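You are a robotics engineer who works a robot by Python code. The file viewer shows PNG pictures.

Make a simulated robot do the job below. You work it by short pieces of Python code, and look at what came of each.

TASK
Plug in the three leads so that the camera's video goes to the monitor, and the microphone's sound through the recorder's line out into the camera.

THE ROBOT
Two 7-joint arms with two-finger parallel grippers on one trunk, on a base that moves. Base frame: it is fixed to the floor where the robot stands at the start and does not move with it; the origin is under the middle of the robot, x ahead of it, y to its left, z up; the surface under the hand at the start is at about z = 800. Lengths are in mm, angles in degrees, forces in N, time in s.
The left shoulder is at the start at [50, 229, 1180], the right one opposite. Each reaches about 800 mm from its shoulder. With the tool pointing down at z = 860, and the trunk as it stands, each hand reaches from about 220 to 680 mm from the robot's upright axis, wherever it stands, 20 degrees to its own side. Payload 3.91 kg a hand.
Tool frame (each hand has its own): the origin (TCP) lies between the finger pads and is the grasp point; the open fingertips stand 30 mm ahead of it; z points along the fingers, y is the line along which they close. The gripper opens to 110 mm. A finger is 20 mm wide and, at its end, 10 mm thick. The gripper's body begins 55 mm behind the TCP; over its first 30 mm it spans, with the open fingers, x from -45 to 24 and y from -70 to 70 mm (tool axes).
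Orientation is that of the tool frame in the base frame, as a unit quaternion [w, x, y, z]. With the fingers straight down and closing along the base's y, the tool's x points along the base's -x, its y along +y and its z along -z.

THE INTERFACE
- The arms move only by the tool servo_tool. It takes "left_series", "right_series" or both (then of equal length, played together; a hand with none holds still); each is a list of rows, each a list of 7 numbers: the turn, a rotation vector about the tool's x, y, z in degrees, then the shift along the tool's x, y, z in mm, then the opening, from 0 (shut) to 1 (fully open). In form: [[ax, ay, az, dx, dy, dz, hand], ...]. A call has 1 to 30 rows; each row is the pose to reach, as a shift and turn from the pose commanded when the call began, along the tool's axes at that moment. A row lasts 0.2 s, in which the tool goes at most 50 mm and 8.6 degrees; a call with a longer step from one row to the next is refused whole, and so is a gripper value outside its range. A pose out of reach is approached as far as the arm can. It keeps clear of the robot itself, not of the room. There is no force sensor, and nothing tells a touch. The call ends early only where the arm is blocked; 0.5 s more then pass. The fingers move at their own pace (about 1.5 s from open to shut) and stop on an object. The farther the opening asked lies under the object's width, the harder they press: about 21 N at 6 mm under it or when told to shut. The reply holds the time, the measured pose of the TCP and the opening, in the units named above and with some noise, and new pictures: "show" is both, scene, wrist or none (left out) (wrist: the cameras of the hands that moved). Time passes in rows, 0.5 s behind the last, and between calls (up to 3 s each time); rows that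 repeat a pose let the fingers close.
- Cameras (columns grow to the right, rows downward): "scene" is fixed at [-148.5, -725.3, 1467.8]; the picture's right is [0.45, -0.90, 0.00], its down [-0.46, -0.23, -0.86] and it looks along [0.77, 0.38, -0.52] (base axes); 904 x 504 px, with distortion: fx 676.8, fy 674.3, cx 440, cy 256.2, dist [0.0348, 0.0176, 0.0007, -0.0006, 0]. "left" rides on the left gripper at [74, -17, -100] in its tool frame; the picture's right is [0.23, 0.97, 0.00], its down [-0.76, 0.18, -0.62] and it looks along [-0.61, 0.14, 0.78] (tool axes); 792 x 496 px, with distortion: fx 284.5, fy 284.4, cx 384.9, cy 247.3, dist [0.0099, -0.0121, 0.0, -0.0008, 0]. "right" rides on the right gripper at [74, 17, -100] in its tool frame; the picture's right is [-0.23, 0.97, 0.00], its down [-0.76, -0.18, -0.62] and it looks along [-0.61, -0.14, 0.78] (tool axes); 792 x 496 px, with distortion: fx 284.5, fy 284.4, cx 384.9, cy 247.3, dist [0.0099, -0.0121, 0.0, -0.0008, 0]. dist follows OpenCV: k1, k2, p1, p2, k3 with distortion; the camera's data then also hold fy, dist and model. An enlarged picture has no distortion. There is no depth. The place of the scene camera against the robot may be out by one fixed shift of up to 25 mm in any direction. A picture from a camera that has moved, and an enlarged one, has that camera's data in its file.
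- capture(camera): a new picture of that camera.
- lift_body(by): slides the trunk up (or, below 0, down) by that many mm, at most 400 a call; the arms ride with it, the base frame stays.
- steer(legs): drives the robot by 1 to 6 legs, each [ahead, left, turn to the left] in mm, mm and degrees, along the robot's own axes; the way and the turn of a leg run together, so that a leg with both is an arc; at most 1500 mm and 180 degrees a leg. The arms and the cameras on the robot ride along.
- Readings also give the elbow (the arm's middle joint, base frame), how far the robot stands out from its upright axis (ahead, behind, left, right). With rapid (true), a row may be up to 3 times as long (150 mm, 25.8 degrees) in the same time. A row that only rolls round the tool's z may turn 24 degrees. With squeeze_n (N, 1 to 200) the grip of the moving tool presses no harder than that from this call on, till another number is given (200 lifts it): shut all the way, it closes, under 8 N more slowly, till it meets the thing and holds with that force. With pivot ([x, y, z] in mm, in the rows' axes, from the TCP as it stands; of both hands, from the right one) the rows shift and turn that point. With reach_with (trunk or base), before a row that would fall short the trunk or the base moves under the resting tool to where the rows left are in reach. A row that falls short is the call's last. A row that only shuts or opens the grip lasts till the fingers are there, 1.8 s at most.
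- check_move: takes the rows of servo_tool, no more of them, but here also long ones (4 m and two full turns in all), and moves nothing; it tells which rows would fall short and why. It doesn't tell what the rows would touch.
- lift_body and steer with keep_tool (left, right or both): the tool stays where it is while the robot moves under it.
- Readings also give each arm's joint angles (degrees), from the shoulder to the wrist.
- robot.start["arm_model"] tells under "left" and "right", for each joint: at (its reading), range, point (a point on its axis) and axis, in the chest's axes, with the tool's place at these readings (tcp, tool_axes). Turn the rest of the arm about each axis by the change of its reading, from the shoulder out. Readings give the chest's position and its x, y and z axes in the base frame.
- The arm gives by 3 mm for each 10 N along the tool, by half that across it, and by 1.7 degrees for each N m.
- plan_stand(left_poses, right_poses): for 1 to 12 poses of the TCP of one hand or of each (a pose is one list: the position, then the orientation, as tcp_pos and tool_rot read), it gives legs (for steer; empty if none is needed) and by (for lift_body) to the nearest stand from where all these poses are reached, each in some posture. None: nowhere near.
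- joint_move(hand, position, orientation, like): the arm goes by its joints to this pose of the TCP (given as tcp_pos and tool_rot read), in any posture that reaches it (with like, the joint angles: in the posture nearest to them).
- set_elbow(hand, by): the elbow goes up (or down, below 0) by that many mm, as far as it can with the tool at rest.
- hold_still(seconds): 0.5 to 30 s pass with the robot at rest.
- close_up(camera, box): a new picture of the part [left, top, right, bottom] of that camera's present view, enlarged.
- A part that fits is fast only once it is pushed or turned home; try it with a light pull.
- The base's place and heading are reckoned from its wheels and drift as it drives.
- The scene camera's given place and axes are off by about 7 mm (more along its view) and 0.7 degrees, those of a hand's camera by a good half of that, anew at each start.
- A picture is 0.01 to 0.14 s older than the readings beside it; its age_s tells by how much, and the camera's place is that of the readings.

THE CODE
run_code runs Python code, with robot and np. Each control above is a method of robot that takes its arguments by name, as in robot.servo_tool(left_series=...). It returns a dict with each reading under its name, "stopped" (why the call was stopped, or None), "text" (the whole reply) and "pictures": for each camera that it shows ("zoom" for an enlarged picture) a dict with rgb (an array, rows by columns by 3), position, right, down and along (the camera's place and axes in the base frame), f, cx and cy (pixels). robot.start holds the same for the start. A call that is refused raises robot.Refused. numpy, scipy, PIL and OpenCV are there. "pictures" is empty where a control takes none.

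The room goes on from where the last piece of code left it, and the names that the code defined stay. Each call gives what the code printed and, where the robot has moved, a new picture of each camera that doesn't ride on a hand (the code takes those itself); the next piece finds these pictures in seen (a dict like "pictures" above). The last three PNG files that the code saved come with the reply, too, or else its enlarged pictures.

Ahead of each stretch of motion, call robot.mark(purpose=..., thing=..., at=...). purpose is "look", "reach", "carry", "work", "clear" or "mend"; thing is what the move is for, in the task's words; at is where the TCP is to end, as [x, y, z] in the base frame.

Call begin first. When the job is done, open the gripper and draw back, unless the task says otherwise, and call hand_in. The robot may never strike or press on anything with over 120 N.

Request:
begin()

```text
The code runs in /workdir/runs/start0.
clock: 0.0
left_tcp_pos: [349.4, -46.7, 1165.6]
left_tool_rot: [0.001, 0.0, 1.0, 0.0]
left_grip_width: 110.1
left_joint angles: [111.1, 7.1, -79.8, 94.6, -67.7, 100.3, -88.6]
left_elbow: [339.4, 251.5, 1294.6]
right_tcp_pos: [383.6, -366.7, 1170.5]
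right_tool_rot: [-0.001, 0.0, 1.0, 0.0]
right_grip_width: 110.2
right_joint angles: [-9.2, 128.4, 18.0, 104.8, -52.0, 85.8, -157.2]
right_elbow: [101.4, -468.5, 1373.9]
trunk travel left (down, up): [-400.0, 103.0]
robot x, y, heading: [4.1, -2.4, -0.0]
stands out: [428.0, 295.0, 301.0, 541.0]
chest position: [1.0, -0.4, 1179.5]
chest axes: [[1.0, 0.0, 0.0], [0.0, 1.0, 0.0], [0.0, 0.0, 1.0]]
at 0 s; pictures: scene
```

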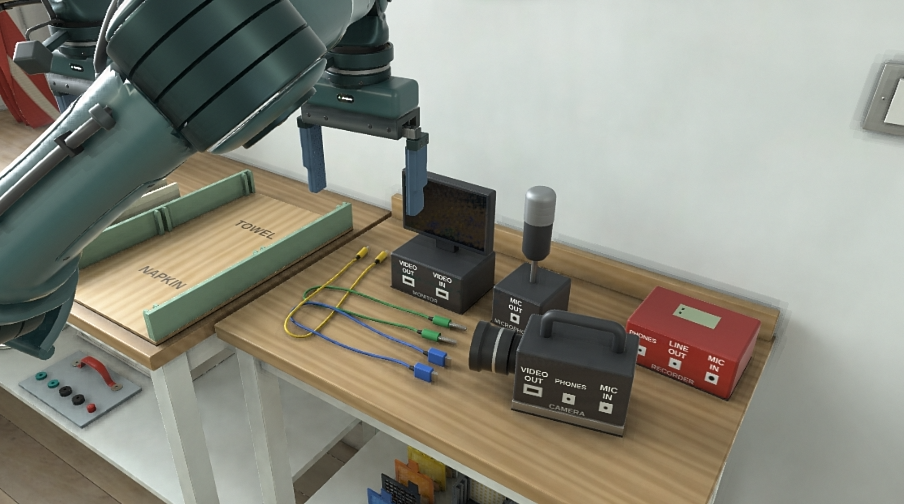

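```python
import json
from PIL import Image
print({k:v for k,v in robot.start.items() if k not in('pictures','text','arm_model')})
print(robot.start['arm_model'])
for k,p in robot.start['pictures'].items(): print(k,{a:b for a,b in p.items() if a!='rgb'})
def save(p,name): Image.fromarray(np.asarray(p['rgb']).astype('uint8')).save(name)
for c in ['left','right']:
    r=robot.capture(camera=c); p=r['pictures'][c]; save(p,c+'0.png'); print({a:b for a,b in p.items() if a!='rgb'})
    globals()[c+'0']=p
r=robot.close_up(camera='scene',box=[270,220,500,400]); z1=r['pictures']['zoom']; save(z1,'z1.png'); print({a:b for a,b in z1.items() if a!='rgb'}, z1['rgb'].shape)
```

```text
{'stopped': None, 'clock': 0.0, 'left_tcp_pos': [349.4, -46.7, 1165.6], 'left_tool_rot': [0.001, 0.0, 1.0, 0.0], 'left_grip_width': 110.1, 'left_joint angles': [111.1, 7.1, -79.8, 94.6, -67.7, 100.3, -88.6], 'left_elbow': [339.4, 251.5, 1294.6], 'right_tcp_pos': [383.6, -366.7, 1170.5], 'right_tool_rot': [-0.001, 0.0, 1.0, 0.0], 'right_grip_width': 110.2, 'right_joint angles': [-9.2, 128.4, 18.0, 104.8, -52.0, 85.8, -157.2], 'right_elbow': [101.4, -468.5, 1373.9], 'trunk travel left (down, up)': [-400.0, 103.0], 'robot x, y, heading': [4.1, -2.4, -0.0], 'stands out': [428.0, 295.0, 301.0, 541.0], 'chest position': [1.0, -0.4, 1179.5], 'chest axes': [[1.0, 0.0, 0.0], [0.0, 1.0, 0.0], [0.0, 0.0, 1.0]]}
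{'left': {'at': [111.09, 7.15, -79.83, 94.59, -67.74, 100.34, -88.61], 'range': [[-66.0, 170.0], [-23.0, 147.0], [-147.0, 147.0], [2.0, 144.0], [-164.0, 164.0], [-115.0, 115.0], [-172.0, 172.0]], 'point': [[50.0, 164.6, 0.0], [50.0, 229.0, 0.0], [136.1, 240.6, 33.2], [338.0, 248.0, 114.9], [354.3, 154.5, 139.6], [349.5, -46.1, 176.2], [349.5, -46.1, 121.2]], 'axis': [[0.0, -1.0, 0.0], [-0.3599, 0.0, 0.933], [-0.9258, -0.1244, -0.3571], [0.3747, -0.1752, -0.9104], [0.0236, 0.9835, -0.1795], [0.9997, -0.024, -0.0001], [0.0001, 0.0001, 1.0]], 'slides': [False, False, False, False, False, False, False], 'tcp': [349.4, -46.1, -13.8], 'tool_axes': [[-1.0, -0.0002, 0.0001], [-0.0002, 1.0, -0.0001], [-0.0001, -0.0001, -1.0]]}, 'right': {'at': [-9.24, 128.36, 17.97, 104.84, -51.98, 85.8, -157.21], 'range': [[-66.0, 170.0], [-23.0, 147.0], [-147.0, 147.0], [2.0, 144.0], [-164.0, 164.0], [-115.0, 115.0], [-172.0, 172.0]], 'point': [[50.0, -164.6, 0.0], [50.0, -229.0, 0.0], [59.3, -301.9, 57.0], [100.5, -468.3, 191.6], [195.7, -445.4, 196.8], [383.3, -366.7, 181.8], [383.2, -366.7, 126.8]], 'axis': [[0.0, -1.0, 0.0], [-0.987, 0.0, 0.1606], [0.0997, -0.7841, 0.6125], [-0.1847, 0.5903, 0.7858], [0.9196, 0.3859, -0.0738], [-0.3869, 0.9221, 0.0002], [-0.0006, 0.0, -1.0]], 'slides': [False, False, False, False, False, False, False], 'tcp': [383.2, -366.7, -8.2], 'tool_axes': [[-1.0, 0.0004, 0.0006], [0.0004, 1.0, 0.0], [-0.0006, 0.0, -1.0]]}}
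scene {'position': array([-148.5, -725.3, 1467.8]), 'right': array([ 0.4462, -0.895 ,  0.    ]), 'down': array([-0.4612, -0.2299, -0.857 ]), 'along': array([ 0.7669,  0.3823, -0.5154]), 'f': 676.8, 'cx': 440.0, 'cy': 256.2, 'fy': 674.3, 'dist': array([ 0.0348,  0.0176,  0.0007, -0.0006,  0.    ]), 'model': 'radial', 'age_s': 0.088}
right {'position': array([ 309.5, -349.2, 1272.2]), 'right': array([0.2277, 0.9738, 0.0022]), 'down': array([ 0.7607, -0.1793,  0.6239]), 'along': array([ 0.6079, -0.1404, -0.7815]), 'f': 284.5, 'cx': 384.9, 'cy': 247.3, 'fy': 284.4, 'dist': array([ 0.0099, -0.0121,  0.    , -0.0008,  0.    ]), 'model': 'radial', 'age_s': 0.105}
left {'position': array([ 275.6,  -62.4, 1266.9]), 'right': array([-2.279e-01,  9.737e-01,  2.000e-04]), 'down': array([0.762 , 0.1783, 0.6225]), 'along': array([ 0.6061,  0.142 , -0.7826]), 'f': 284.5, 'cx': 384.9, 'cy': 247.3, 'fy': 284.4, 'dist': array([ 0.0099, -0.0121,  0.    , -0.0008,  0.    ]), 'model': 'radial', 'age_s': 0.111}
{'position': array([ 275.6,  -62.4, 1266.9]), 'right': array([-2.279e-01,  9.737e-01,  2.000e-04]), 'down': array([0.762 , 0.1783, 0.6225]), 'along': array([ 0.6061,  0.142 , -0.7826]), 'f': 284.5, 'cx': 384.9, 'cy': 247.3, 'fy': 284.4, 'dist': array([ 0.0099, -0.0121,  0.    , -0.0008,  0.    ]), 'model': 'radial', 'age_s': 0.111}
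{'position': array([ 309.5, -349.2, 1272.2]), 'right': array([0.2277, 0.9738, 0.0022]), 'down': array([ 0.7607, -0.1793,  0.6239]), 'along': array([ 0.6079, -0.1404, -0.7815]), 'f': 284.5, 'cx': 384.9, 'cy': 247.3, 'fy': 284.4, 'dist': array([ 0.0099, -0.0121,  0.    , -0.0008,  0.    ]), 'model': 'radial', 'age_s': 0.105}
{'position': array([-148.5, -725.3, 1467.8]), 'right': array([ 0.4462, -0.895 ,  0.    ]), 'down': array([-0.4612, -0.2299, -0.857 ]), 'along': array([ 0.7669,  0.3823, -0.5154]), 'f': 1901.2, 'cx': 605.8, 'cy': 101.9, 'age_s': 0.088} (506, 904, 3)
at 0 s; pictures: left0.png, right0.png, z1.png
```

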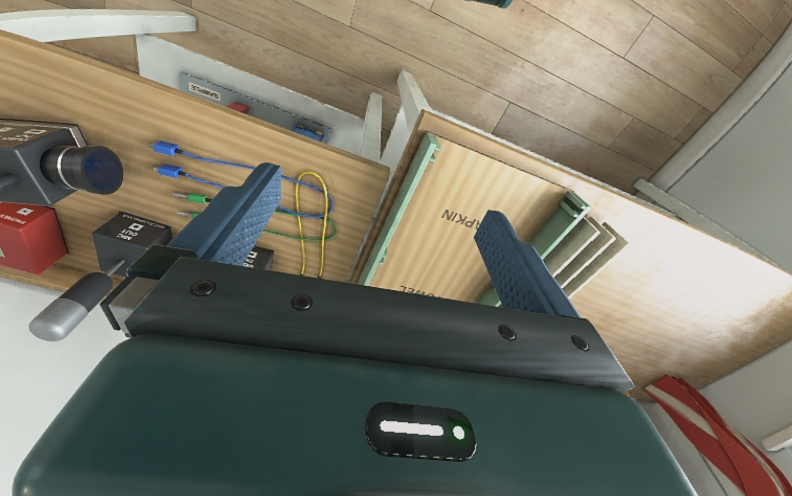

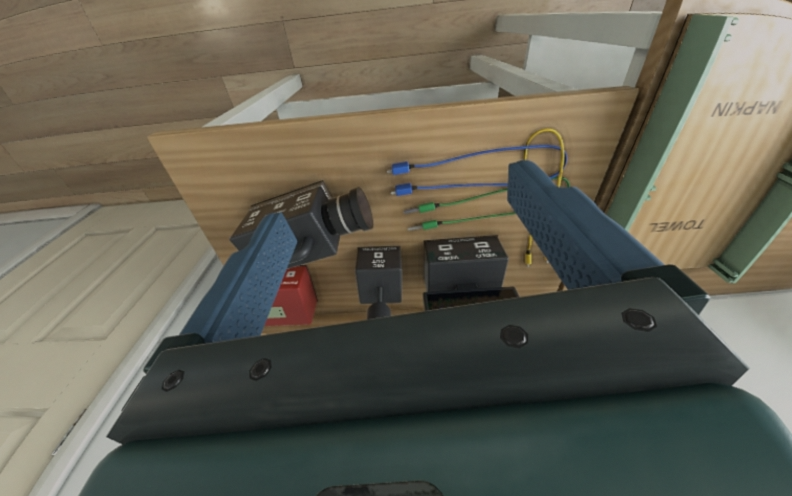

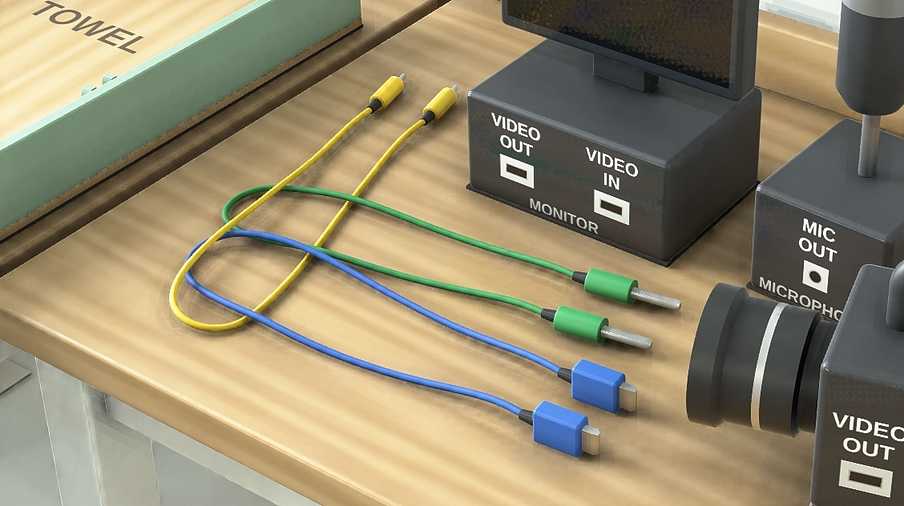

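```python
def zoom(cam,box,name):
    r=robot.close_up(camera=cam,box=box); z=r['pictures']['zoom']; save(z,name); return z
z2=zoom('scene',[490,340,660,440],'z2.png')
z3=zoom('scene',[610,300,770,410],'z3.png')
z4=zoom('scene',[345,235,545,345],'z4.png')
```

```text
at 0 s; pictures: z2.png, z3.png, z4.png
```

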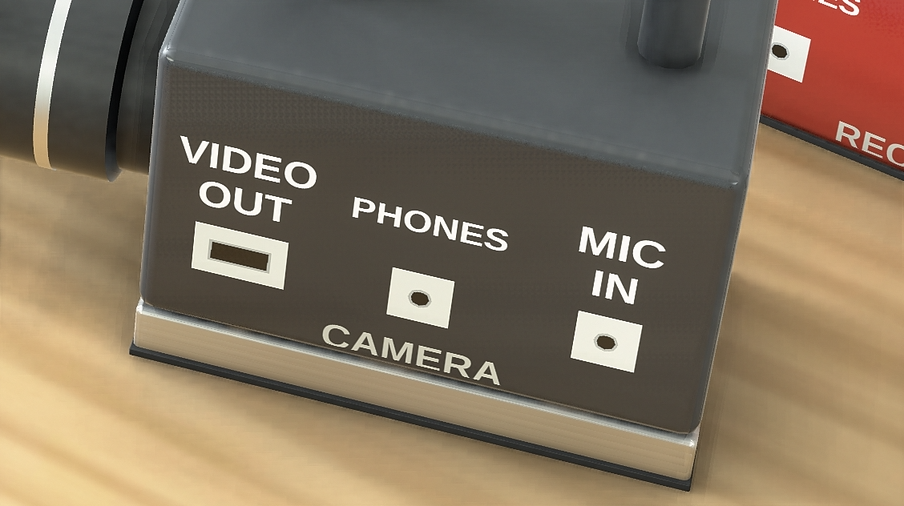

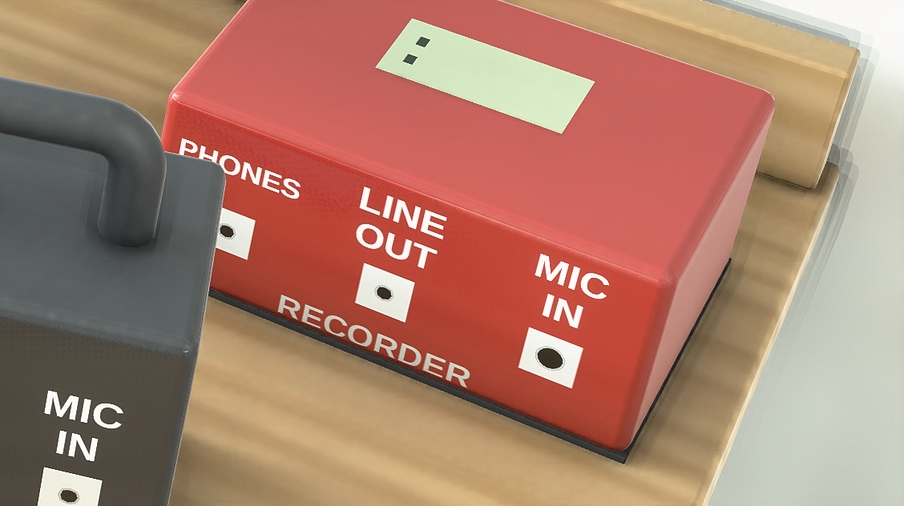

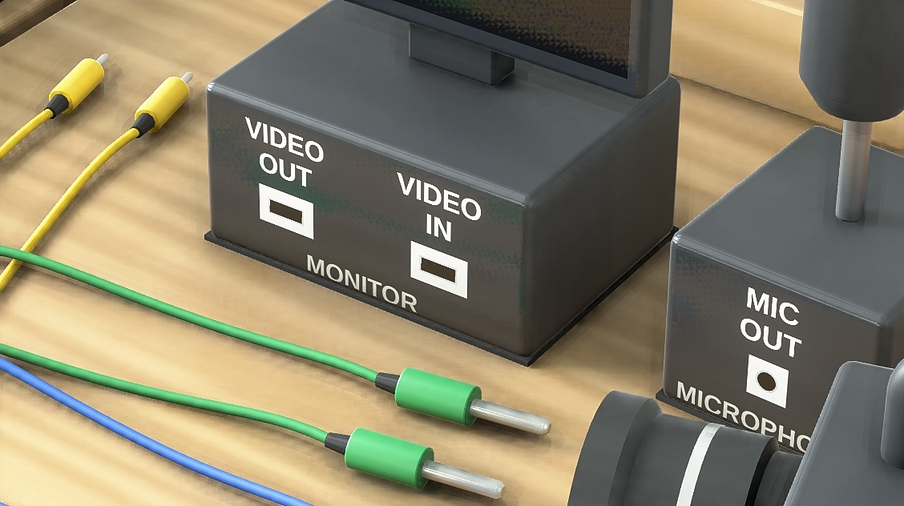

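```python
import cv2
from scipy.spatial.transform import Rotation as Rot
np.set_printoptions(precision=2,suppress=True,linewidth=160)
scene0=robot.start['pictures']['scene']
def ray(p,uv):
    fy=p.get('fy',p['f'])
    K=np.array([[p['f'],0,p['cx']],[0,fy,p['cy']],[0,0,1.]])
    d=np.array(p['dist'],float) if 'dist' in p and p['dist'] is not None else np.zeros(5)
    n=cv2.undistortPoints(np.array([[uv]],float),K,d)[0,0]
    v=n[0]*np.array(p['right'])+n[1]*np.array(p['down'])+np.array(p['along'])
    return np.array(p['position'],float),v/np.linalg.norm(v)
def onz(p,uv,z):
    o,v=ray(p,uv); return o+v*(z-o[2])/v[2]
def tri(obs):
    A=np.zeros((3,3));b=np.zeros(3);rs=[]
    for p,uv in obs:
        o,v=ray(p,uv); M=np.eye(3)-np.outer(v,v); A+=M;b+=M@o; rs.append((o,v))
    X=np.linalg.solve(A,b)
    return X,np.array([np.linalg.norm(np.cross(X-o,v)) for o,v in rs])
def proj(p,X):
    d=np.array(X,float)-np.array(p['position']); c=np.array([d@p['right'],d@p['down'],d@p['along']])
    fy=p.get('fy',p['f'])
    K=np.array([[p['f'],0,p['cx']],[0,fy,p['cy']],[0,0,1.]])
    ds=np.array(p['dist'],float) if 'dist' in p and p['dist'] is not None else np.zeros(5)
    return cv2.projectPoints(c[None],np.zeros(3),np.zeros(3),K,ds)[0][0,0]
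r1=zoom('right',[360,140,530,280],'r1.png')
r2=zoom('right',[220,165,390,330],'r2.png')
l1=zoom('left',[80,125,260,275],'l1.png')
```

```text
at 0 s; pictures: r1.png, r2.png, l1.png
```

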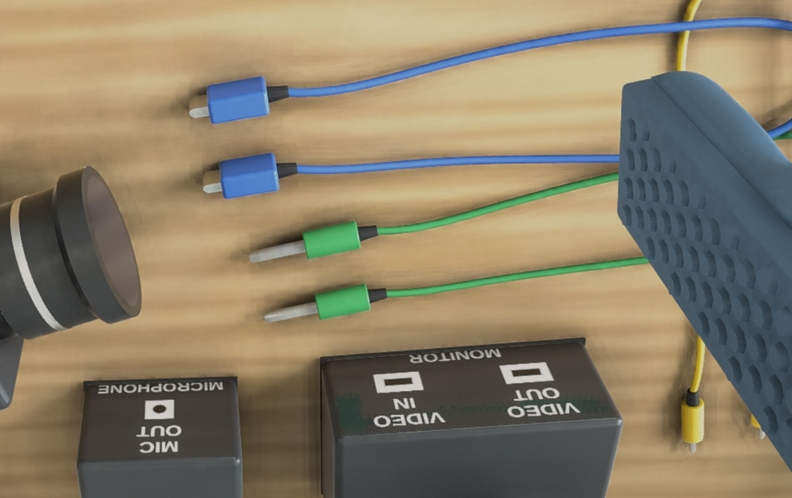

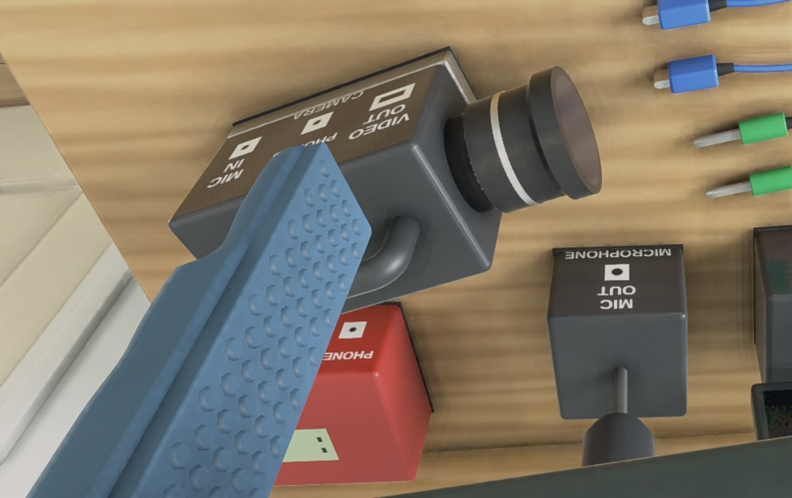

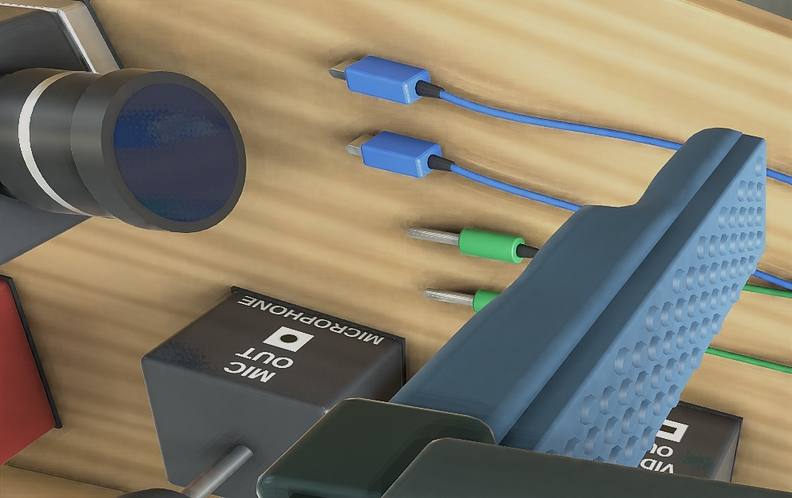

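```python
z5=zoom('scene',[395,335,470,390],'z5.png')
r3=zoom('right',[375,150,445,205],'r3.png')
l2=zoom('left',[140,130,200,185],'l2.png')
for z in (z5,r3,l2): print(z['f'],z['cx'],z['cy'],z['rgb'].shape)
```

```text
6236.4 520.7 -728.4 (506, 904, 3)
2576.7 168.6 880.8 (498, 792, 3)
2571.8 2333.8 1059.6 (498, 792, 3)
at 0 s; pictures: z5.png, r3.png, l2.png
```

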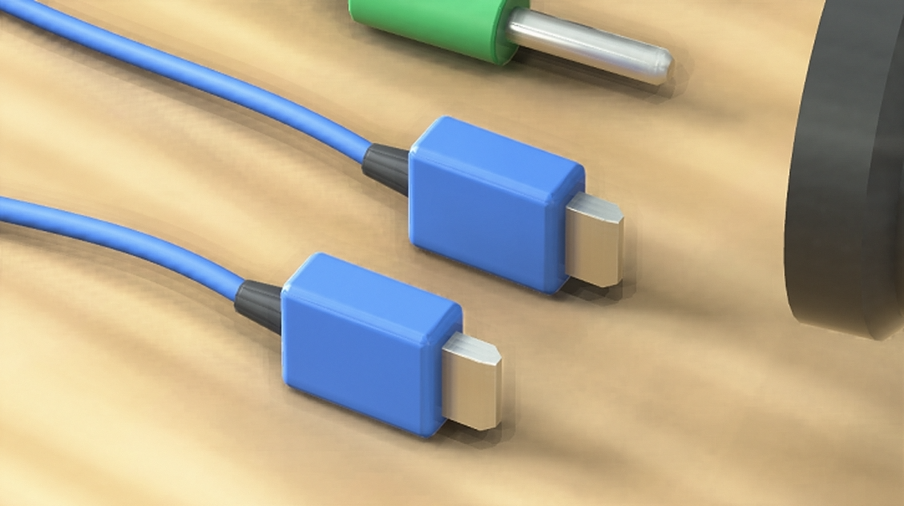

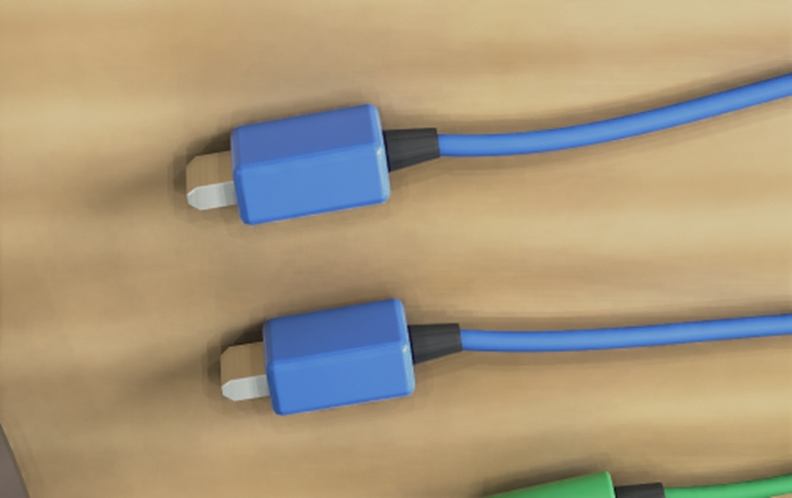

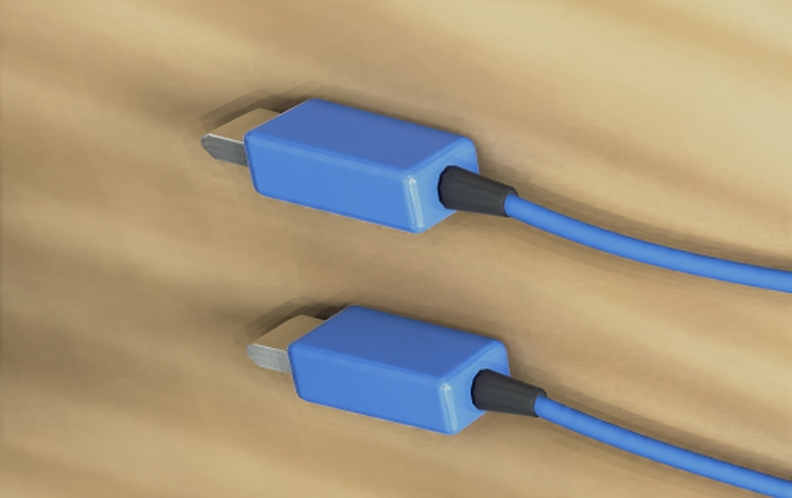

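```python
pts={
'B1 top rear near':[(z5,(285,288)),(r3,(383,146)),(l2,(409,178))],
'B1 top front near':[(z5,(428,343)),(r3,(237,168)),(l2,(249,137))],
'B2 top rear near':[(z5,(412,150)),(r3,(408,342)),(l2,(443,381))],
'B2 top front near':[(z5,(551,203)),(r3,(269,360)),(l2,(291,348))],
'B1 cable':[(z5,(238,292)),(r3,(438,143)),(l2,(513,203))],
'B2 cable':[(z5,(366,157)),(r3,(460,337)),(l2,(542,403))],
'mic out':[(z4,(767,381)),(r1,(160,409)),(l1,(288,339))],
'mon in':[(z4,(438,269)),(r1,(398,382))],
'mon out':[(z4,(286,211)),(r1,(526,373))],
'cam vout':[(z2,(240,255)),(r2,(392,98))],
'cam phones':[(z2,(420,298)),(r2,(317,122))],
'cam mic':[(z2,(606,342)),(r2,(245,147))],
'rec phones':[(z3,(227,231)),(r2,(353,329))],
'G1 tip':[(z4,(501,490)),(r1,(251,258)),(l1,(409,232))],
'G2 tip':[(z4,(549,427)),(r1,(265,318)),(l1,(426,293))],
}
for k,o in pts.items():
    X,e=tri(o); s=f'{k:20s} {X} {e}'
    if len(o)==3: s+=f'  hands {tri(o[1:])}'
    print(s)
```

```text
B1 top rear near     [ 505.72 -353.23  824.74] [6.3  4.61 2.79]  hands (array([ 504.79, -352.85,  819.95]), array([1.88, 1.88]))
B1 top front near    [ 504.47 -379.34  824.07] [6.41 5.03 3.16]  hands (array([ 504.32, -379.93,  817.33]), array([2.26, 2.26]))
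B2 top rear near     [ 544.98 -355.57  824.49] [6.23 4.18 2.75]  hands (array([ 544.2 , -355.2 ,  819.95]), array([1.42, 1.42]))
B2 top front near    [ 543.84 -381.61  823.82] [6.05 4.99 2.75]  hands (array([ 543.95, -382.13,  817.75]), array([2.32, 2.32]))
B1 cable             [ 511.01 -342.42  815.79] [5.92 4.39 3.08]  hands (array([ 511.15, -342.81,  809.  ]), array([1.79, 1.79]))
B2 cable             [ 550.84 -344.8   815.12] [5.64 4.01 2.82]  hands (array([ 551.25, -345.17,  808.92]), array([1.49, 1.49]))
mic out              [ 673.01 -444.91  831.12] [4.72 3.05 2.43]  hands (array([ 674.96, -446.6 ,  825.3 ]), array([0.78, 0.78]))
mon in               [ 678.49 -313.63  837.82] [3.29 3.29]
mon out              [ 688.11 -244.95  837.75] [3.29 3.29]
cam vout             [ 504.54 -532.43  855.77] [3.9 3.9]
cam phones           [ 509.28 -579.26  855.84] [4.21 4.21]
cam mic              [ 514.74 -626.25  855.95] [4.05 4.05]
rec phones           [ 675.21 -638.34  838.34] [3.02 3.02]
G1 tip               [ 598.61 -377.03  811.72] [5.2  3.54 2.48]  hands (array([ 599.19, -377.57,  806.33]), array([1.18, 1.18]))
G2 tip               [ 638.97 -376.75  810.91] [5.24 3.31 2.56]  hands (array([ 639.81, -377.32,  805.56]), array([0.89, 0.89]))
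at 0 s; pictures: none, as the robot has not moved
```

```python
z6=zoom('scene',[290,110,450,225],'z6.png')
z7=zoom('scene',[460,170,790,450],'z7.png')
z8=zoom('scene',[270,240,410,350],'z8.png')
```

```text
at 0 s; pictures: z6.png, z7.png, z8.png
```

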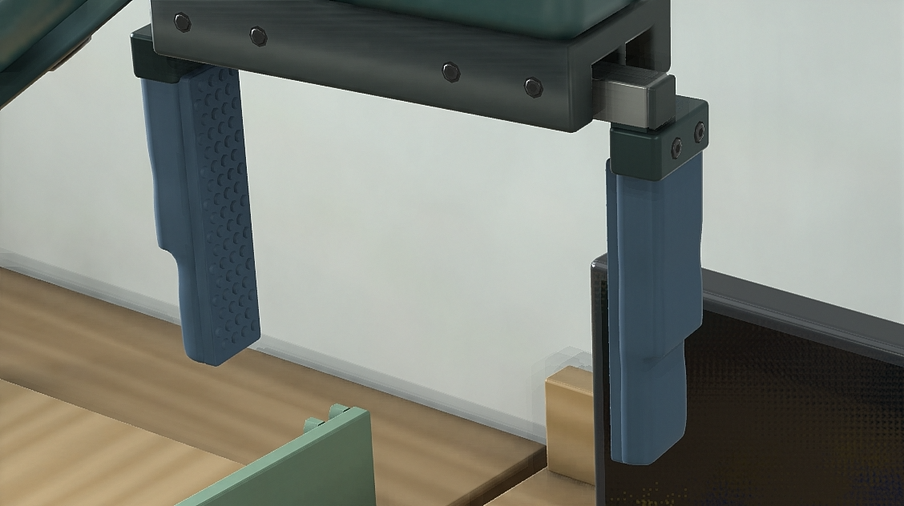

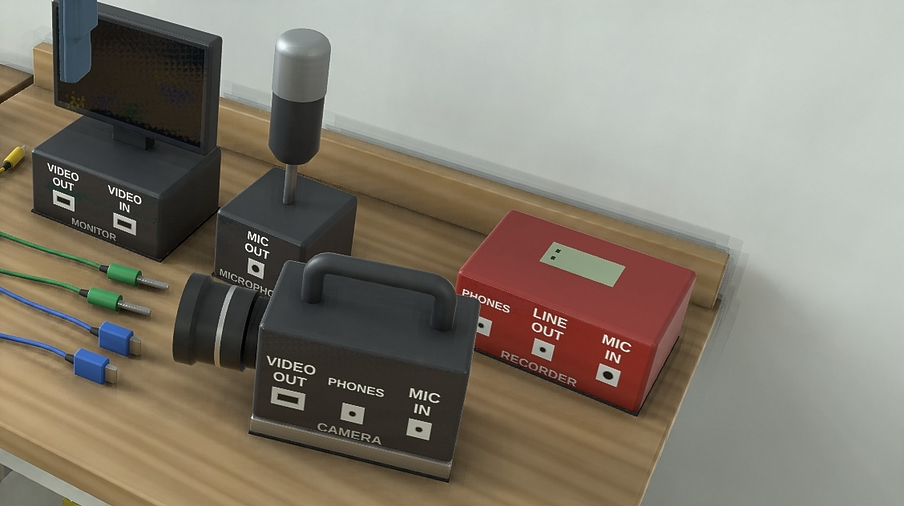

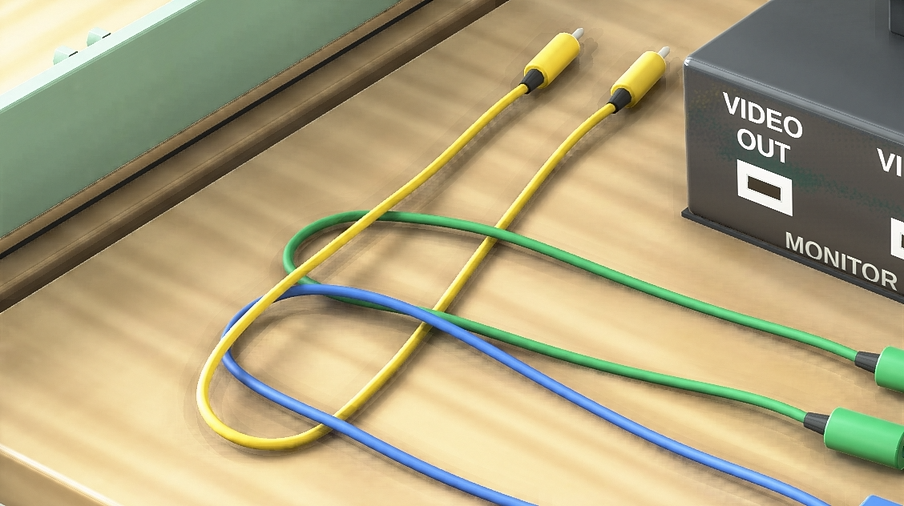

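```python
for X in [(373.6,-311.7,1140.5),(393.6,-311.7,1140.5),(373.6,-421.7,1140.5),(373.6,-431.7,1140.5),(393.6,-431.7,1140.5)]:
    print(X,proj(z6,X))
for X in [(373.6,-311.7,1140.5),(393.6,-311.7,1140.5),(373.6,-421.7,1140.5),(393.6,-421.7,1140.5)]:
    print(X,proj(right0,X),proj(r1,X),proj(r2,X))
from scipy.optimize import least_squares
def adj(p,dx):  # dx: shift(3, base), rotvec deg (3, base)
    q=dict(p); R=Rot.from_rotvec(np.radians(dx[3:])).as_matrix()
    q['position']=np.array(p['position'])+dx[:3]
    for k in('right','down','along'): q[k]=R@np.array(p[k])
    return q
def camof(p):
    P=np.array(p['position'])
    return 0 if P[0]<0 else (1 if P[1]<-200 else 2)
names=list(pts); X0=np.array([tri(pts[k])[0] for k in names])
fixed=[((373.6,-311.7,1140.5),z6,(217,366)),((393.6,-311.7,1140.5),z6,(261,338)),((373.6,-431.7,1140.5),z6,(648,466)),((393.6,-431.7,1140.5),z6,(686,433))]
def res(x):
    c=x[:18].reshape(3,6); X=x[18:].reshape(-1,3); r=[]
    r+=list(c[0,:3]/14)+list(c[0,3:]/0.5)+list(c[1,:3]/2.5)+list(c[1,3:]/0.3)+list(c[2,:3]/2.5)+list(c[2,3:]/0.3)
    for k,Xi in zip(names,X):
        for p,uv in pts[k]:
            o,v=ray(adj(p,c[camof(p)]),uv); r+=list(np.cross(Xi-o,v)/0.5)
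    for Xi,p,uv in fixed:
        o,v=ray(adj(p,c[0]),uv); r+=list(np.cross(np.array(Xi)-o,v)/1.5)
    return np.array(r)
s=least_squares(res,np.r_[np.zeros(18),X0.ravel()])
C=s.x[:18].reshape(3,6); print(C,s.cost)
for k,X in zip(names,s.x[18:].reshape(-1,3)): print(k,X)
```

```text
(373.6, -311.7, 1140.5) [197.75 417.44]
(393.6, -311.7, 1140.5) [245.08 385.18]
(373.6, -421.7, 1140.5) [590.58 513.3 ]
(373.6, -431.7, 1140.5) [628.7 522.6]
(393.6, -431.7, 1140.5) [669.65 485.9 ]
(373.6, -311.7, 1140.5) [490.79 163.68] [559.03  83.95] [956.03  -3.96]
(393.6, -311.7, 1140.5) [490.83 199.64] [559.24 211.85] [956.21 104.56]
(373.6, -421.7, 1140.5) [279.35 209.06] [-192.8   245.56] [318.12 133.16]
(393.6, -421.7, 1140.5) [295.12 238.29] [-136.95  349.46] [365.51 221.32]
[[-19.89  -3.23 -10.52  -0.01  -0.56  -0.11]
 [  3.3   -2.2   -4.33  -0.05   0.19  -0.05]
 [ -2.49  -0.74   0.47  -0.09   0.15  -0.18]] 14.591706300395689
B1 top rear near [ 503.39 -356.36  818.27]
B1 top front near [ 502.05 -382.6   817.67]
B2 top rear near [ 542.55 -358.66  818.65]
B2 top front near [ 541.34 -384.8   818.04]
B1 cable [ 508.74 -345.51  809.23]
B2 cable [ 548.48 -347.87  809.21]
mic out [ 669.76 -448.05  827.05]
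mon in [ 680.34 -314.32  827.81]
mon out [ 690.16 -244.94  827.69]
cam vout [ 506.47 -535.62  842.29]
cam phones [ 511.17 -583.18  842.54]
cam mic [ 516.66 -630.9   842.74]
rec phones [ 678.36 -642.76  826.92]
G1 tip [ 595.95 -380.18  806.58]
G2 tip [ 636.08 -379.87  806.31]
at 0 s; pictures: none, as the robot has not moved
```

```python
r4=zoom('right',[480,140,620,290],'r4.png')
r5=zoom('right',[200,195,330,340],'r5.png')
for X in [(373.6,-311.7,1140.5),(393.6,-311.7,1140.5),(373.6,-421.7,1140.5),(393.6,-421.7,1140.5)]:
    print(X,proj(r4,X),proj(r5,X))
```

```text
(373.6, -311.7, 1140.5) [198.63  79.29] [1171.13 -107.64]
(393.6, -311.7, 1140.5) [198.82 198.36] [1171.34   15.91]
(373.6, -421.7, 1140.5) [-501.33  229.74] [444.83  48.47]
(393.6, -421.7, 1140.5) [-449.33  326.48] [498.79 148.85]
at 0 s; pictures: r4.png, r5.png
```

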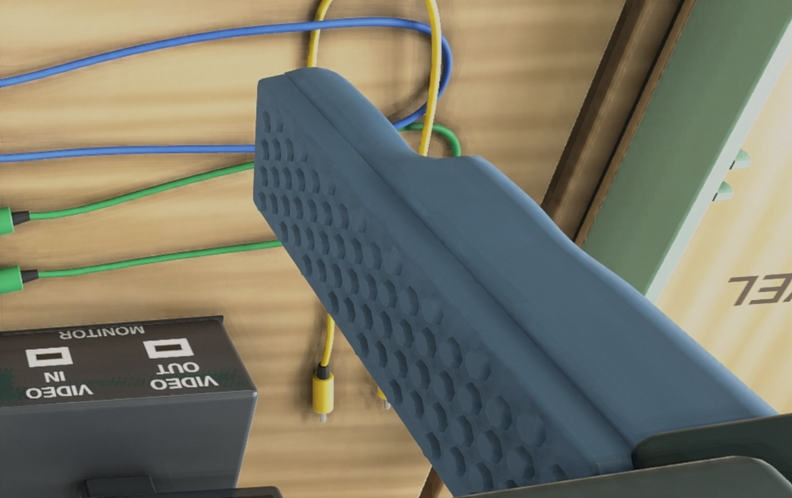

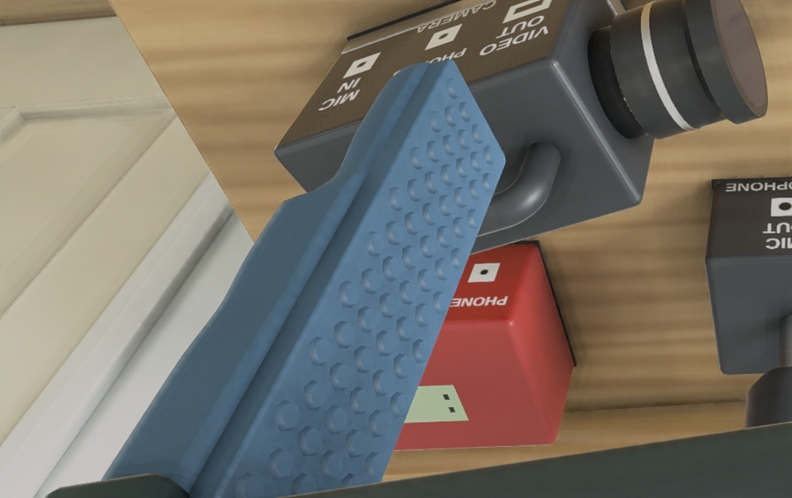

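```python
l3=zoom('left',[200,150,330,280],'l3.png')
l4=zoom('left',[450,195,580,325],'l4.png')
def Rq(q): return Rot.from_quat([q[1],q[2],q[3],q[0]]).as_matrix()
def qR(R):
    q=Rot.from_matrix(R).as_quat(); return [q[3],q[0],q[1],q[2]]
obs=[((10,55.1,30),r4,(258,80)),((-10,55.1,30),r4,(254,203)),((10,-55.1,30),r5,(452,59)),((-10,-55.1,30),r5,(506,160))]
Rt=Rq(robot.start['right_tool_rot']); Pt=np.array(robot.start['right_tcp_pos'])
def rs(x):
    r=list(x[:3]/6)+list(x[3:]/0.4)
    for X,p,uv in obs:
        o,v=ray(adj(p,x),uv); r+=list(np.cross(Pt+Rt@np.array(X)-o,v)/0.4)
    return np.array(r)
s=least_squares(rs,np.zeros(6)); print(s.x,s.cost,rs(s.x))
print(Rt.T@(right0['position']-Pt), Rt.T@right0['along'])
```

```text
[ 2.55 -5.06 -8.89 -0.07 -0.06  0.04] 3.105322904915381 [ 0.42 -0.84 -1.48 -0.19 -0.15  0.1   0.03 -0.67 -0.22  0.33  0.55  0.41 -0.1  -0.8   0.39 -0.18  0.88 -0.6 ]
[  74.3    17.5  -101.55] [-0.61 -0.14  0.78]
at 0 s; pictures: l3.png, l4.png
```

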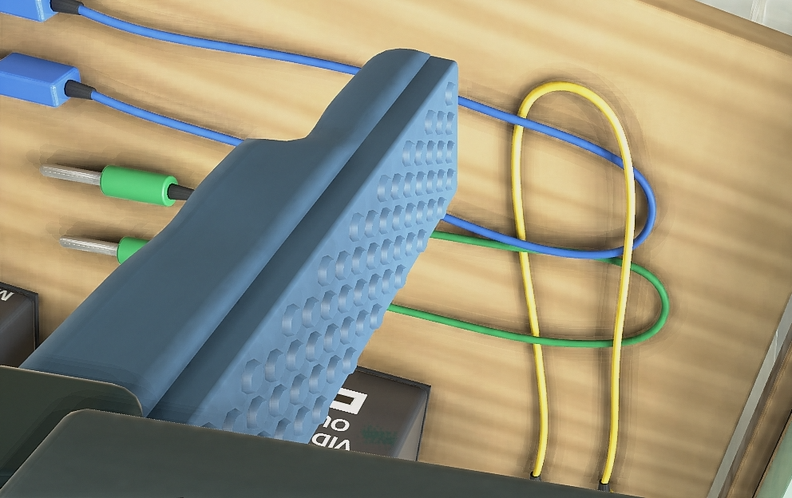

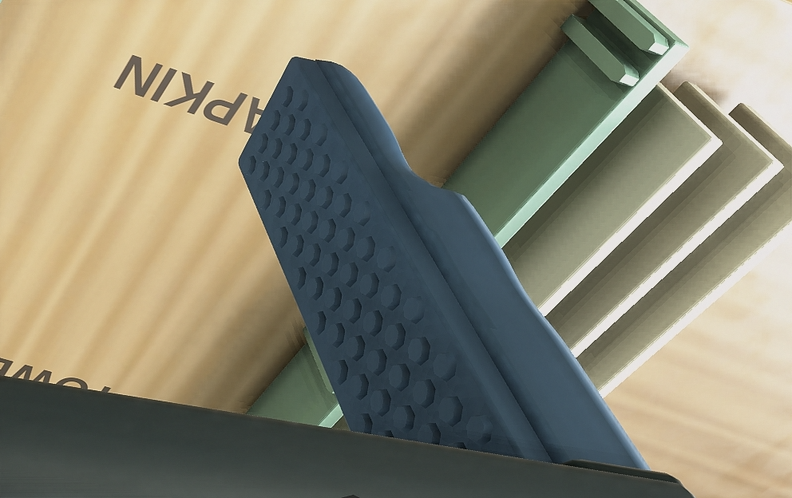

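```python
obsL=[((10,-55.1,30),l3,(457,60)),((-10,-55.1,30),l3,(456,192)),((10,55.1,30),l4,(294,56)),((-10,55.1,30),l4,(238,164))]
RtL=Rq(robot.start['left_tool_rot']); PtL=np.array(robot.start['left_tcp_pos'])
def rsL(x):
    r=list(x[:3]/6)+list(x[3:]/0.4)
    for X,p,uv in obsL:
        o,v=ray(adj(p,x),uv); r+=list(np.cross(PtL+RtL@np.array(X)-o,v)/0.4)
    return np.array(r)
s=least_squares(rsL,np.zeros(6)); print(s.x,s.cost,rsL(s.x))
print(RtL.T@(left0['position']-PtL))
pts['Y2 cable']=[(z8,(613,107)),(r4,(325,368)),(l3,(537,475))]
pts['Y1 cable']=[(z8,(526,86)),(l3,(605,484))]
pts['Y2 tip']=[(z8,(668,48)),(r4,(323,422))]
pts['G1 cable']=[(z4,(327,439)),(r1,(377,231))]
pts['G2 cable']=[(z4,(377,379)),(r1,(386,294))]
names=list(pts); X0=np.array([tri(pts[k])[0] for k in names])
def res(x):
    c=x[:18].reshape(3,6); g=x[18:20]; X=x[20:].reshape(-1,3); r=[]
    r+=list(c[0,:3]/14)+list(c[0,3:]/0.5)+list(c[1,:3]/3.5)+list(c[1,3:]/0.3)+list(c[2,:3]/3.5)+list(c[2,3:]/0.3)+list(g/np.array([1,3]))
    G=lambda X:np.array([X[0]+np.sign(X[0])*g[0],X[1],X[2]+g[1]])
    for k,Xi in zip(names,X):
        for p,uv in pts[k]:
            o,v=ray(adj(p,c[camof(p)]),uv); r+=list(np.cross(Xi-o,v)/0.5)
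    for Xi,p,uv in fixed:
        o,v=ray(adj(p,c[0]),uv); r+=list(np.cross(np.array(Xi)-[0,0,g[1]]-o,v)/1.5)
    for Xt,p,uv in obs:
        o,v=ray(adj(p,c[1]),uv); r+=list(np.cross(Pt+Rt@G(Xt)-o,v)/0.4)
    for Xt,p,uv in obsL:
        o,v=ray(adj(p,c[2]),uv); r+=list(np.cross(PtL+RtL@G(Xt)-o,v)/0.4)
    return np.array(r)
s=least_squares(res,np.r_[np.zeros(20),X0.ravel()])
C=s.x[:18].reshape(3,6); print(C,s.x[18:20],s.cost)
W=dict(zip(names,s.x[20:].reshape(-1,3)))
for k,X in W.items(): print(k,X)
```

```text
[-1.72 -2.47  2.84 -0.   -0.04 -0.1 ] 0.8068073546796938 [-0.29 -0.41  0.47 -0.   -0.11 -0.24 -0.01 -0.49  0.13 -0.06  0.41 -0.15 -0.14 -0.38 -0.28  0.2   0.44  0.37]
[  73.6   -15.7  -101.45]
[[-18.49   0.74  -9.99  -0.18  -0.6   -0.3 ]
 [  2.52  -4.89  -7.2   -0.12  -0.11   0.05]
 [ -0.85  -1.76   5.36  -0.14   0.39  -0.35]] [-0.3  -1.84] 20.611515701314705
B1 top rear near [ 502.56 -358.99  821.82]
B1 top front near [ 501.11 -385.04  821.42]
B2 top rear near [ 541.57 -361.28  822.15]
B2 top front near [ 540.24 -387.25  821.71]
B1 cable [ 507.98 -348.21  812.7 ]
B2 cable [ 547.56 -350.57  812.62]
mic out [ 667.99 -450.15  830.69]
mon in [ 678.35 -317.47  831.23]
mon out [ 687.7  -248.86  831.38]
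cam vout [ 506.17 -536.61  845.14]
cam phones [ 511.1  -583.88  845.12]
cam mic [ 516.81 -631.38  845.08]
rec phones [ 678.31 -643.75  829.08]
G1 tip [ 594.72 -382.7   810.12]
G2 tip [ 634.76 -382.42  809.73]
Y2 cable [ 745.93 -147.48  807.58]
Y1 cable [ 742.88 -108.06  808.33]
Y2 tip [ 791.51 -146.42  810.9 ]
G1 cable [ 593.21 -316.37  810.36]
G2 cable [ 632.96 -315.85  810.51]
at 0 s; pictures: none, as the robot has not moved
```

```python
S=lambda p:adj(p,C[0]); RR=lambda p:adj(p,C[1]); LL=lambda p:adj(p,C[2])
zt=802
for n,p,uv,z in [('rec line',z3,(384,293),829.3),('rec mic',z3,(550,358),829.3),('rec phones',z3,(227,231),829.3),('rec base FR',z3,(624,463),zt),('rec base BR',z3,(730,262),zt),
 ('cam base FL',z2,(129,354),zt),('cam base FR',z2,(690,491),zt),('mon base FL',z4,(205,238),zt),('mon base FR',z4,(529,365),zt),('mon base BR',z4,(678,229),zt),('mic base FL',z4,(656,398),zt),
 ('table near-left',scene0,(215,326),zt),('table front',scene0,(350,403),zt),('table front2',scene0,(520,502),zt),('table right',scene0,(713,500),zt),('table right back',scene0,(773,340),zt),('Y1 tip',z8,(582,29),808),('Y2 tip',z8,(668,48),808),('Y1 cable',z8,(526,86),808),('Y2 cable',z8,(613,107),808)]:
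    print(n,onz(S(p),uv,z))
for n,o in {'cam top FL':[(S(z7),(262,326)),(RR(r2),(413,146))],'cam top FR':[(S(z7),(468,373)),(RR(r2),(172,221))],'cam top BL':[(S(z7),(286,262)),(RR(r2),(490,268))],
 'mic top FL':[(S(z7),(218,213)),(RR(r2),(686,316))],'mic top BL':[(S(z7),(273,168)),(RR(r2),(686,414))],'mic top BR':[(S(z7),(357,196)),(RR(r2),(562,416))],
 'rec top FL':[(S(z3),(170,97)),(RR(r2),(413,368))],'mon top FR':[(S(z4),(526,203)),(RR(r1),(337,436))],'mon top FL':[(S(z4),(208,85)),(RR(r1),(620,418))]}.items():
    print(n,*tri(o))
def onx(p,uv,x):
    o,v=ray(p,uv); return o+v*(x-o[0])/v[0]
print('mic top',onx(S(z7),(303,30),705),'mic bottom',onx(S(z7),(293,163),700))
print('screen top',onx(S(z7),(215,38),725), 'handle',onx(S(z7),(380,265),550))
print('lens',onz(RR(r2),(578,131),855),onz(S(z7),(185,318),855), onz(RR(r2),(557,66),855),onz(RR(r2),(598,196),855))
# cable lengths
def plen(p,uvs,z=805):
    P=np.array([onz(p,uv,z) for uv in uvs]); return np.linalg.norm(np.diff(P,axis=0),axis=1).sum(),P
print('blue',plen(S(z1),[(520,412),(470,392),(400,375),(330,352),(250,312),(205,290),(186,268),(192,248),(225,234),(270,239),(320,256),(400,297),(480,335),(558,370)]))
print('green',plen(S(z1),[(543,312),(500,297),(420,283),(340,255),(270,240),(235,228),(224,213),(240,194),(275,187),(340,196),(420,222),(500,252),(573,275)])[0])
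print('yellow',plen(S(z1),[(371,108),(320,155),(270,194),(215,237),(180,275),(172,300),(185,320),(215,328),(245,320),(290,280),(330,228),(365,185),(395,145),(423,123)])[0])
```

```text
rec line [ 669.17 -694.72  829.3 ]
rec mic [ 660.3  -745.69  829.3 ]
rec phones [ 678.3  -643.83  829.3 ]
rec base FR [ 655.47 -773.4   802.  ]
rec base BR [ 774.   -793.97  802.  ]
cam base FL [ 501.76 -509.5   802.  ]
cam base FR [ 519.85 -658.42  802.  ]
mon base FL [ 696.28 -207.65  802.  ]
mon base FR [ 675.95 -356.19  802.  ]
mon base BR [ 785.9  -370.36  802.  ]
mic base FL [ 678.05 -405.77  802.  ]
table near-left [468.97 -14.12 802.  ]
table front [ 414.22 -305.02  802.  ]
table front2 [ 362.51 -574.45  802.  ]
table right [ 468.73 -775.92  802.  ]
table right back [ 835.49 -820.34  802.  ]
Y1 tip [ 793.61 -103.65  808.  ]
Y2 tip [ 796.16 -143.9   808.  ]
Y1 cable [ 743.12 -107.8   808.  ]
Y2 cable [ 744.93 -147.93  808.  ]
cam top FL [ 506.28 -511.79  903.84] [0.13 0.13]
cam top FR [ 523.25 -655.9   901.29] [0.95 0.95]
cam top BL [ 588.97 -500.68  904.18] [0.14 0.14]
mic top FL [ 681.98 -407.67  868.12] [0.5 0.5]
mic top BL [ 772.15 -425.51  870.34] [0.05 0.05]
mic top BR [ 754.45 -510.35  872.36] [1.49 1.49]
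rec top FL [ 716.19 -612.3   843.57] [4.08 4.08]
mon top FR [ 670.16 -355.45  875.35] [0.35 0.35]
mon top FL [ 690.86 -213.93  875.39] [0.63 0.63]
mic top [ 705.   -462.38 1046.17] mic bottom [ 700.   -465.75  925.11]
screen top [ 725.   -379.41 1013.1 ] handle [ 550.   -580.83  952.08]
lens [ 544.28 -440.96  855.  ] [ 547.47 -434.86  855.  ] [ 503.95 -441.12  855.  ] [ 589.15 -441.34  855.  ]
blue (np.float64(527.9267643284397), array([[ 516.93, -343.04,  805.  ],
       [ 519.42, -311.24,  805.  ],
       [ 514.89, -270.2 ,  805.  ],
       [ 514.71, -225.27,  805.  ],
       [ 525.01, -164.63,  805.  ],
       [ 530.68, -129.21,  805.  ],
       [ 543.4 , -106.19,  805.  ],
       [ 561.57,  -96.91,  805.  ],
       [ 582.44, -105.68,  805.  ],
       [ 590.27, -132.87,  805.  ],
       [ 588.98, -169.43,  805.  ],
       [ 575.5 , -233.04,  805.  ],
       [ 565.19, -291.54,  805.  ],
       [ 557.25, -344.74,  805.  ]]))
green 480.66991724983916
yellow 527.1737850467
at 0 s; pictures: none, as the robot has not moved
```

```python
z9=zoom('scene',[260,0,460,150],'z9.png')
z10=zoom('scene',[0,0,160,120],'z10.png')
r6=zoom('left',[0,180,220,370],'r6.png')
```

```text
at 0 s; pictures: z9.png, z10.png, r6.png
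```

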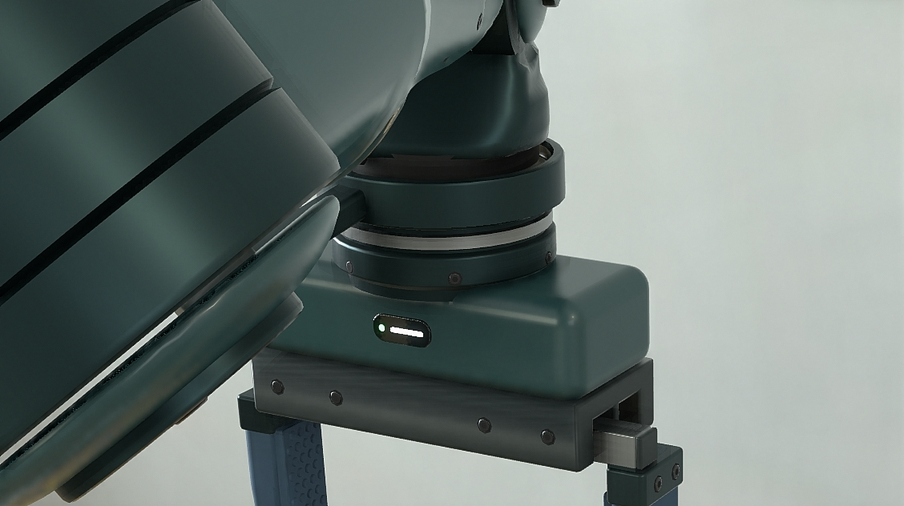

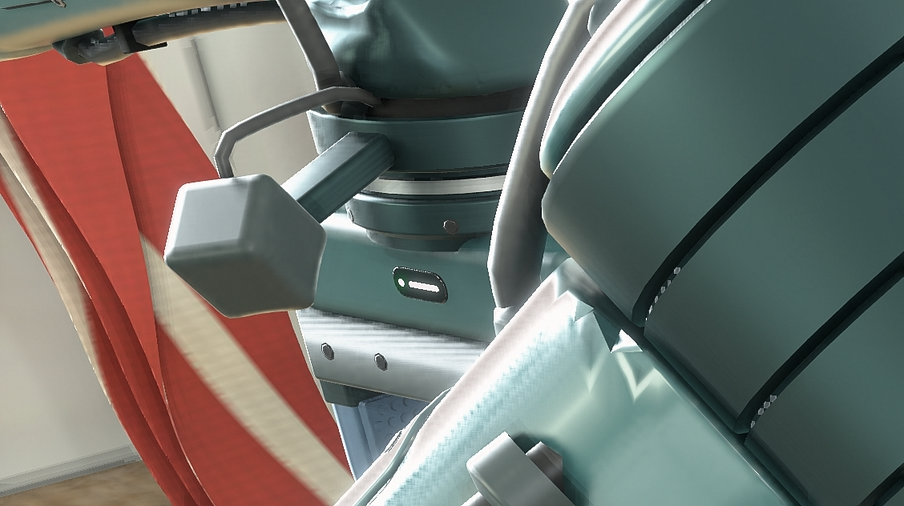

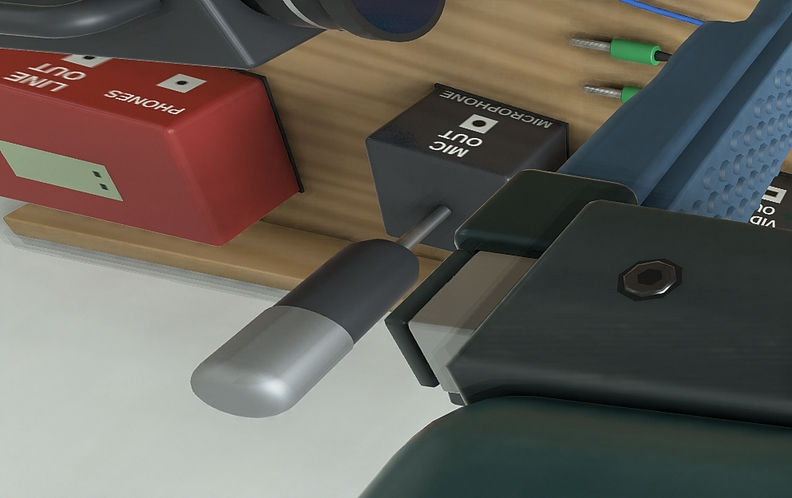

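```python
def ony(p,uv,y):
    o,v=ray(p,uv); return o+v*(y-o[1])/v[1]
tl=lambda X:Rt.T@(X-Pt)
for n,uv in [('rail near right bottom',(576,471)),('rail near left bottom',(255,412)),('rail far right bottom',(653,421))]:
    print(n,tl(onz(S(z9),uv,Pt[2]+55)))
for n,uv in [('rail near right top',(577,400)),('rail far right top',(653,359)),('hous near top',(573,315)),('hous far top',(645,268))]:
    print(n,tl(ony(S(z9),uv,Pt[1]-60)))
for uv in [(565,170),(555,245),(549,110)]:
    o,v=ray(S(z9),uv); n=np.cross(v,[0,0,1]); n/=np.linalg.norm(n); t=((Pt-o)[:2]@v[:2])/(v[:2]@v[:2]); print('radius',(Pt-o)@n,'z',(o+t*v-Pt)[2])
print('stem base',*tri([(S(z7),(288,203)),(LL(r6),(444,212)),(RR(r2),(620,371))]))
print('head ring',*tri([(S(z7),(299,91)),(LL(r6),(308,335))]))
print('rec top FL',*tri([(S(z3),(170,97)),(LL(r6),(172,128)),(RR(r2),(413,368))]))
print('rec top BL',*tri([(S(z7),(512,211)),(LL(r6),(225,243))]))
print('rec line',*tri([(S(z3),(384,293)),(LL(r6),(87,57))]))
print('rec phones',*tri([(S(z3),(227,231)),(LL(r6),(181,83)),(RR(r2),(353,329))]))
print('cam top BR', onz(S(z7),(478,302),903))
print('handle posts',onz(S(z7),(313,297),904),onz(S(z7),(443,324),904))
print('left cam box', [RtL.T@(ony(S(z10),uv,-64)-PtL) for uv in [(165,258),(230,317),(326,240),(265,176)]])
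```

```text
rail near right bottom [ 19.55 -52.92 -54.96]
rail near left bottom [ 20.83  56.19 -54.96]
rail far right bottom [-26.9  -53.01 -55.05]
rail near right top [ 30.38 -60.   -80.08]
rail far right top [-13.92 -60.   -78.74]
hous near top [  31.4   -60.   -103.76]
hous far top [  -9.52  -60.   -106.04]
radius -35.33901765870959 z 127.8635533480583
radius -31.911174650385153 z 106.73139863831898
radius -31.353073736574167 z 144.25443803854637
stem base [ 717.64 -459.42  873.67] [0.83 1.81 1.  ]
head ring [ 718.49 -460.1   986.17] [1.89 1.89]
rec top FL [ 687.8 -610.7  867. ] [ 6.85  9.52 14.83]
rec top BL [ 797.4  -639.15  869.98] [0.75 0.75]
rec line [ 666.48 -694.88  831.68] [0.29 0.29]
rec phones [ 676.75 -643.63  830.72] [0.41 0.78 0.99]
cam top BR [ 606.44 -645.33  903.  ]
handle posts [ 555.54 -533.73  904.  ] [ 567.2  -628.37  904.  ]
left cam box [array([  98.08,  -17.3 , -115.07]), array([ 86.84, -17.3 , -98.5 ]), array([  57.15,  -17.3 , -109.87]), array([  68.08,  -17.3 , -127.44])]
at 0 s; pictures: none, as the robot has not moved
```

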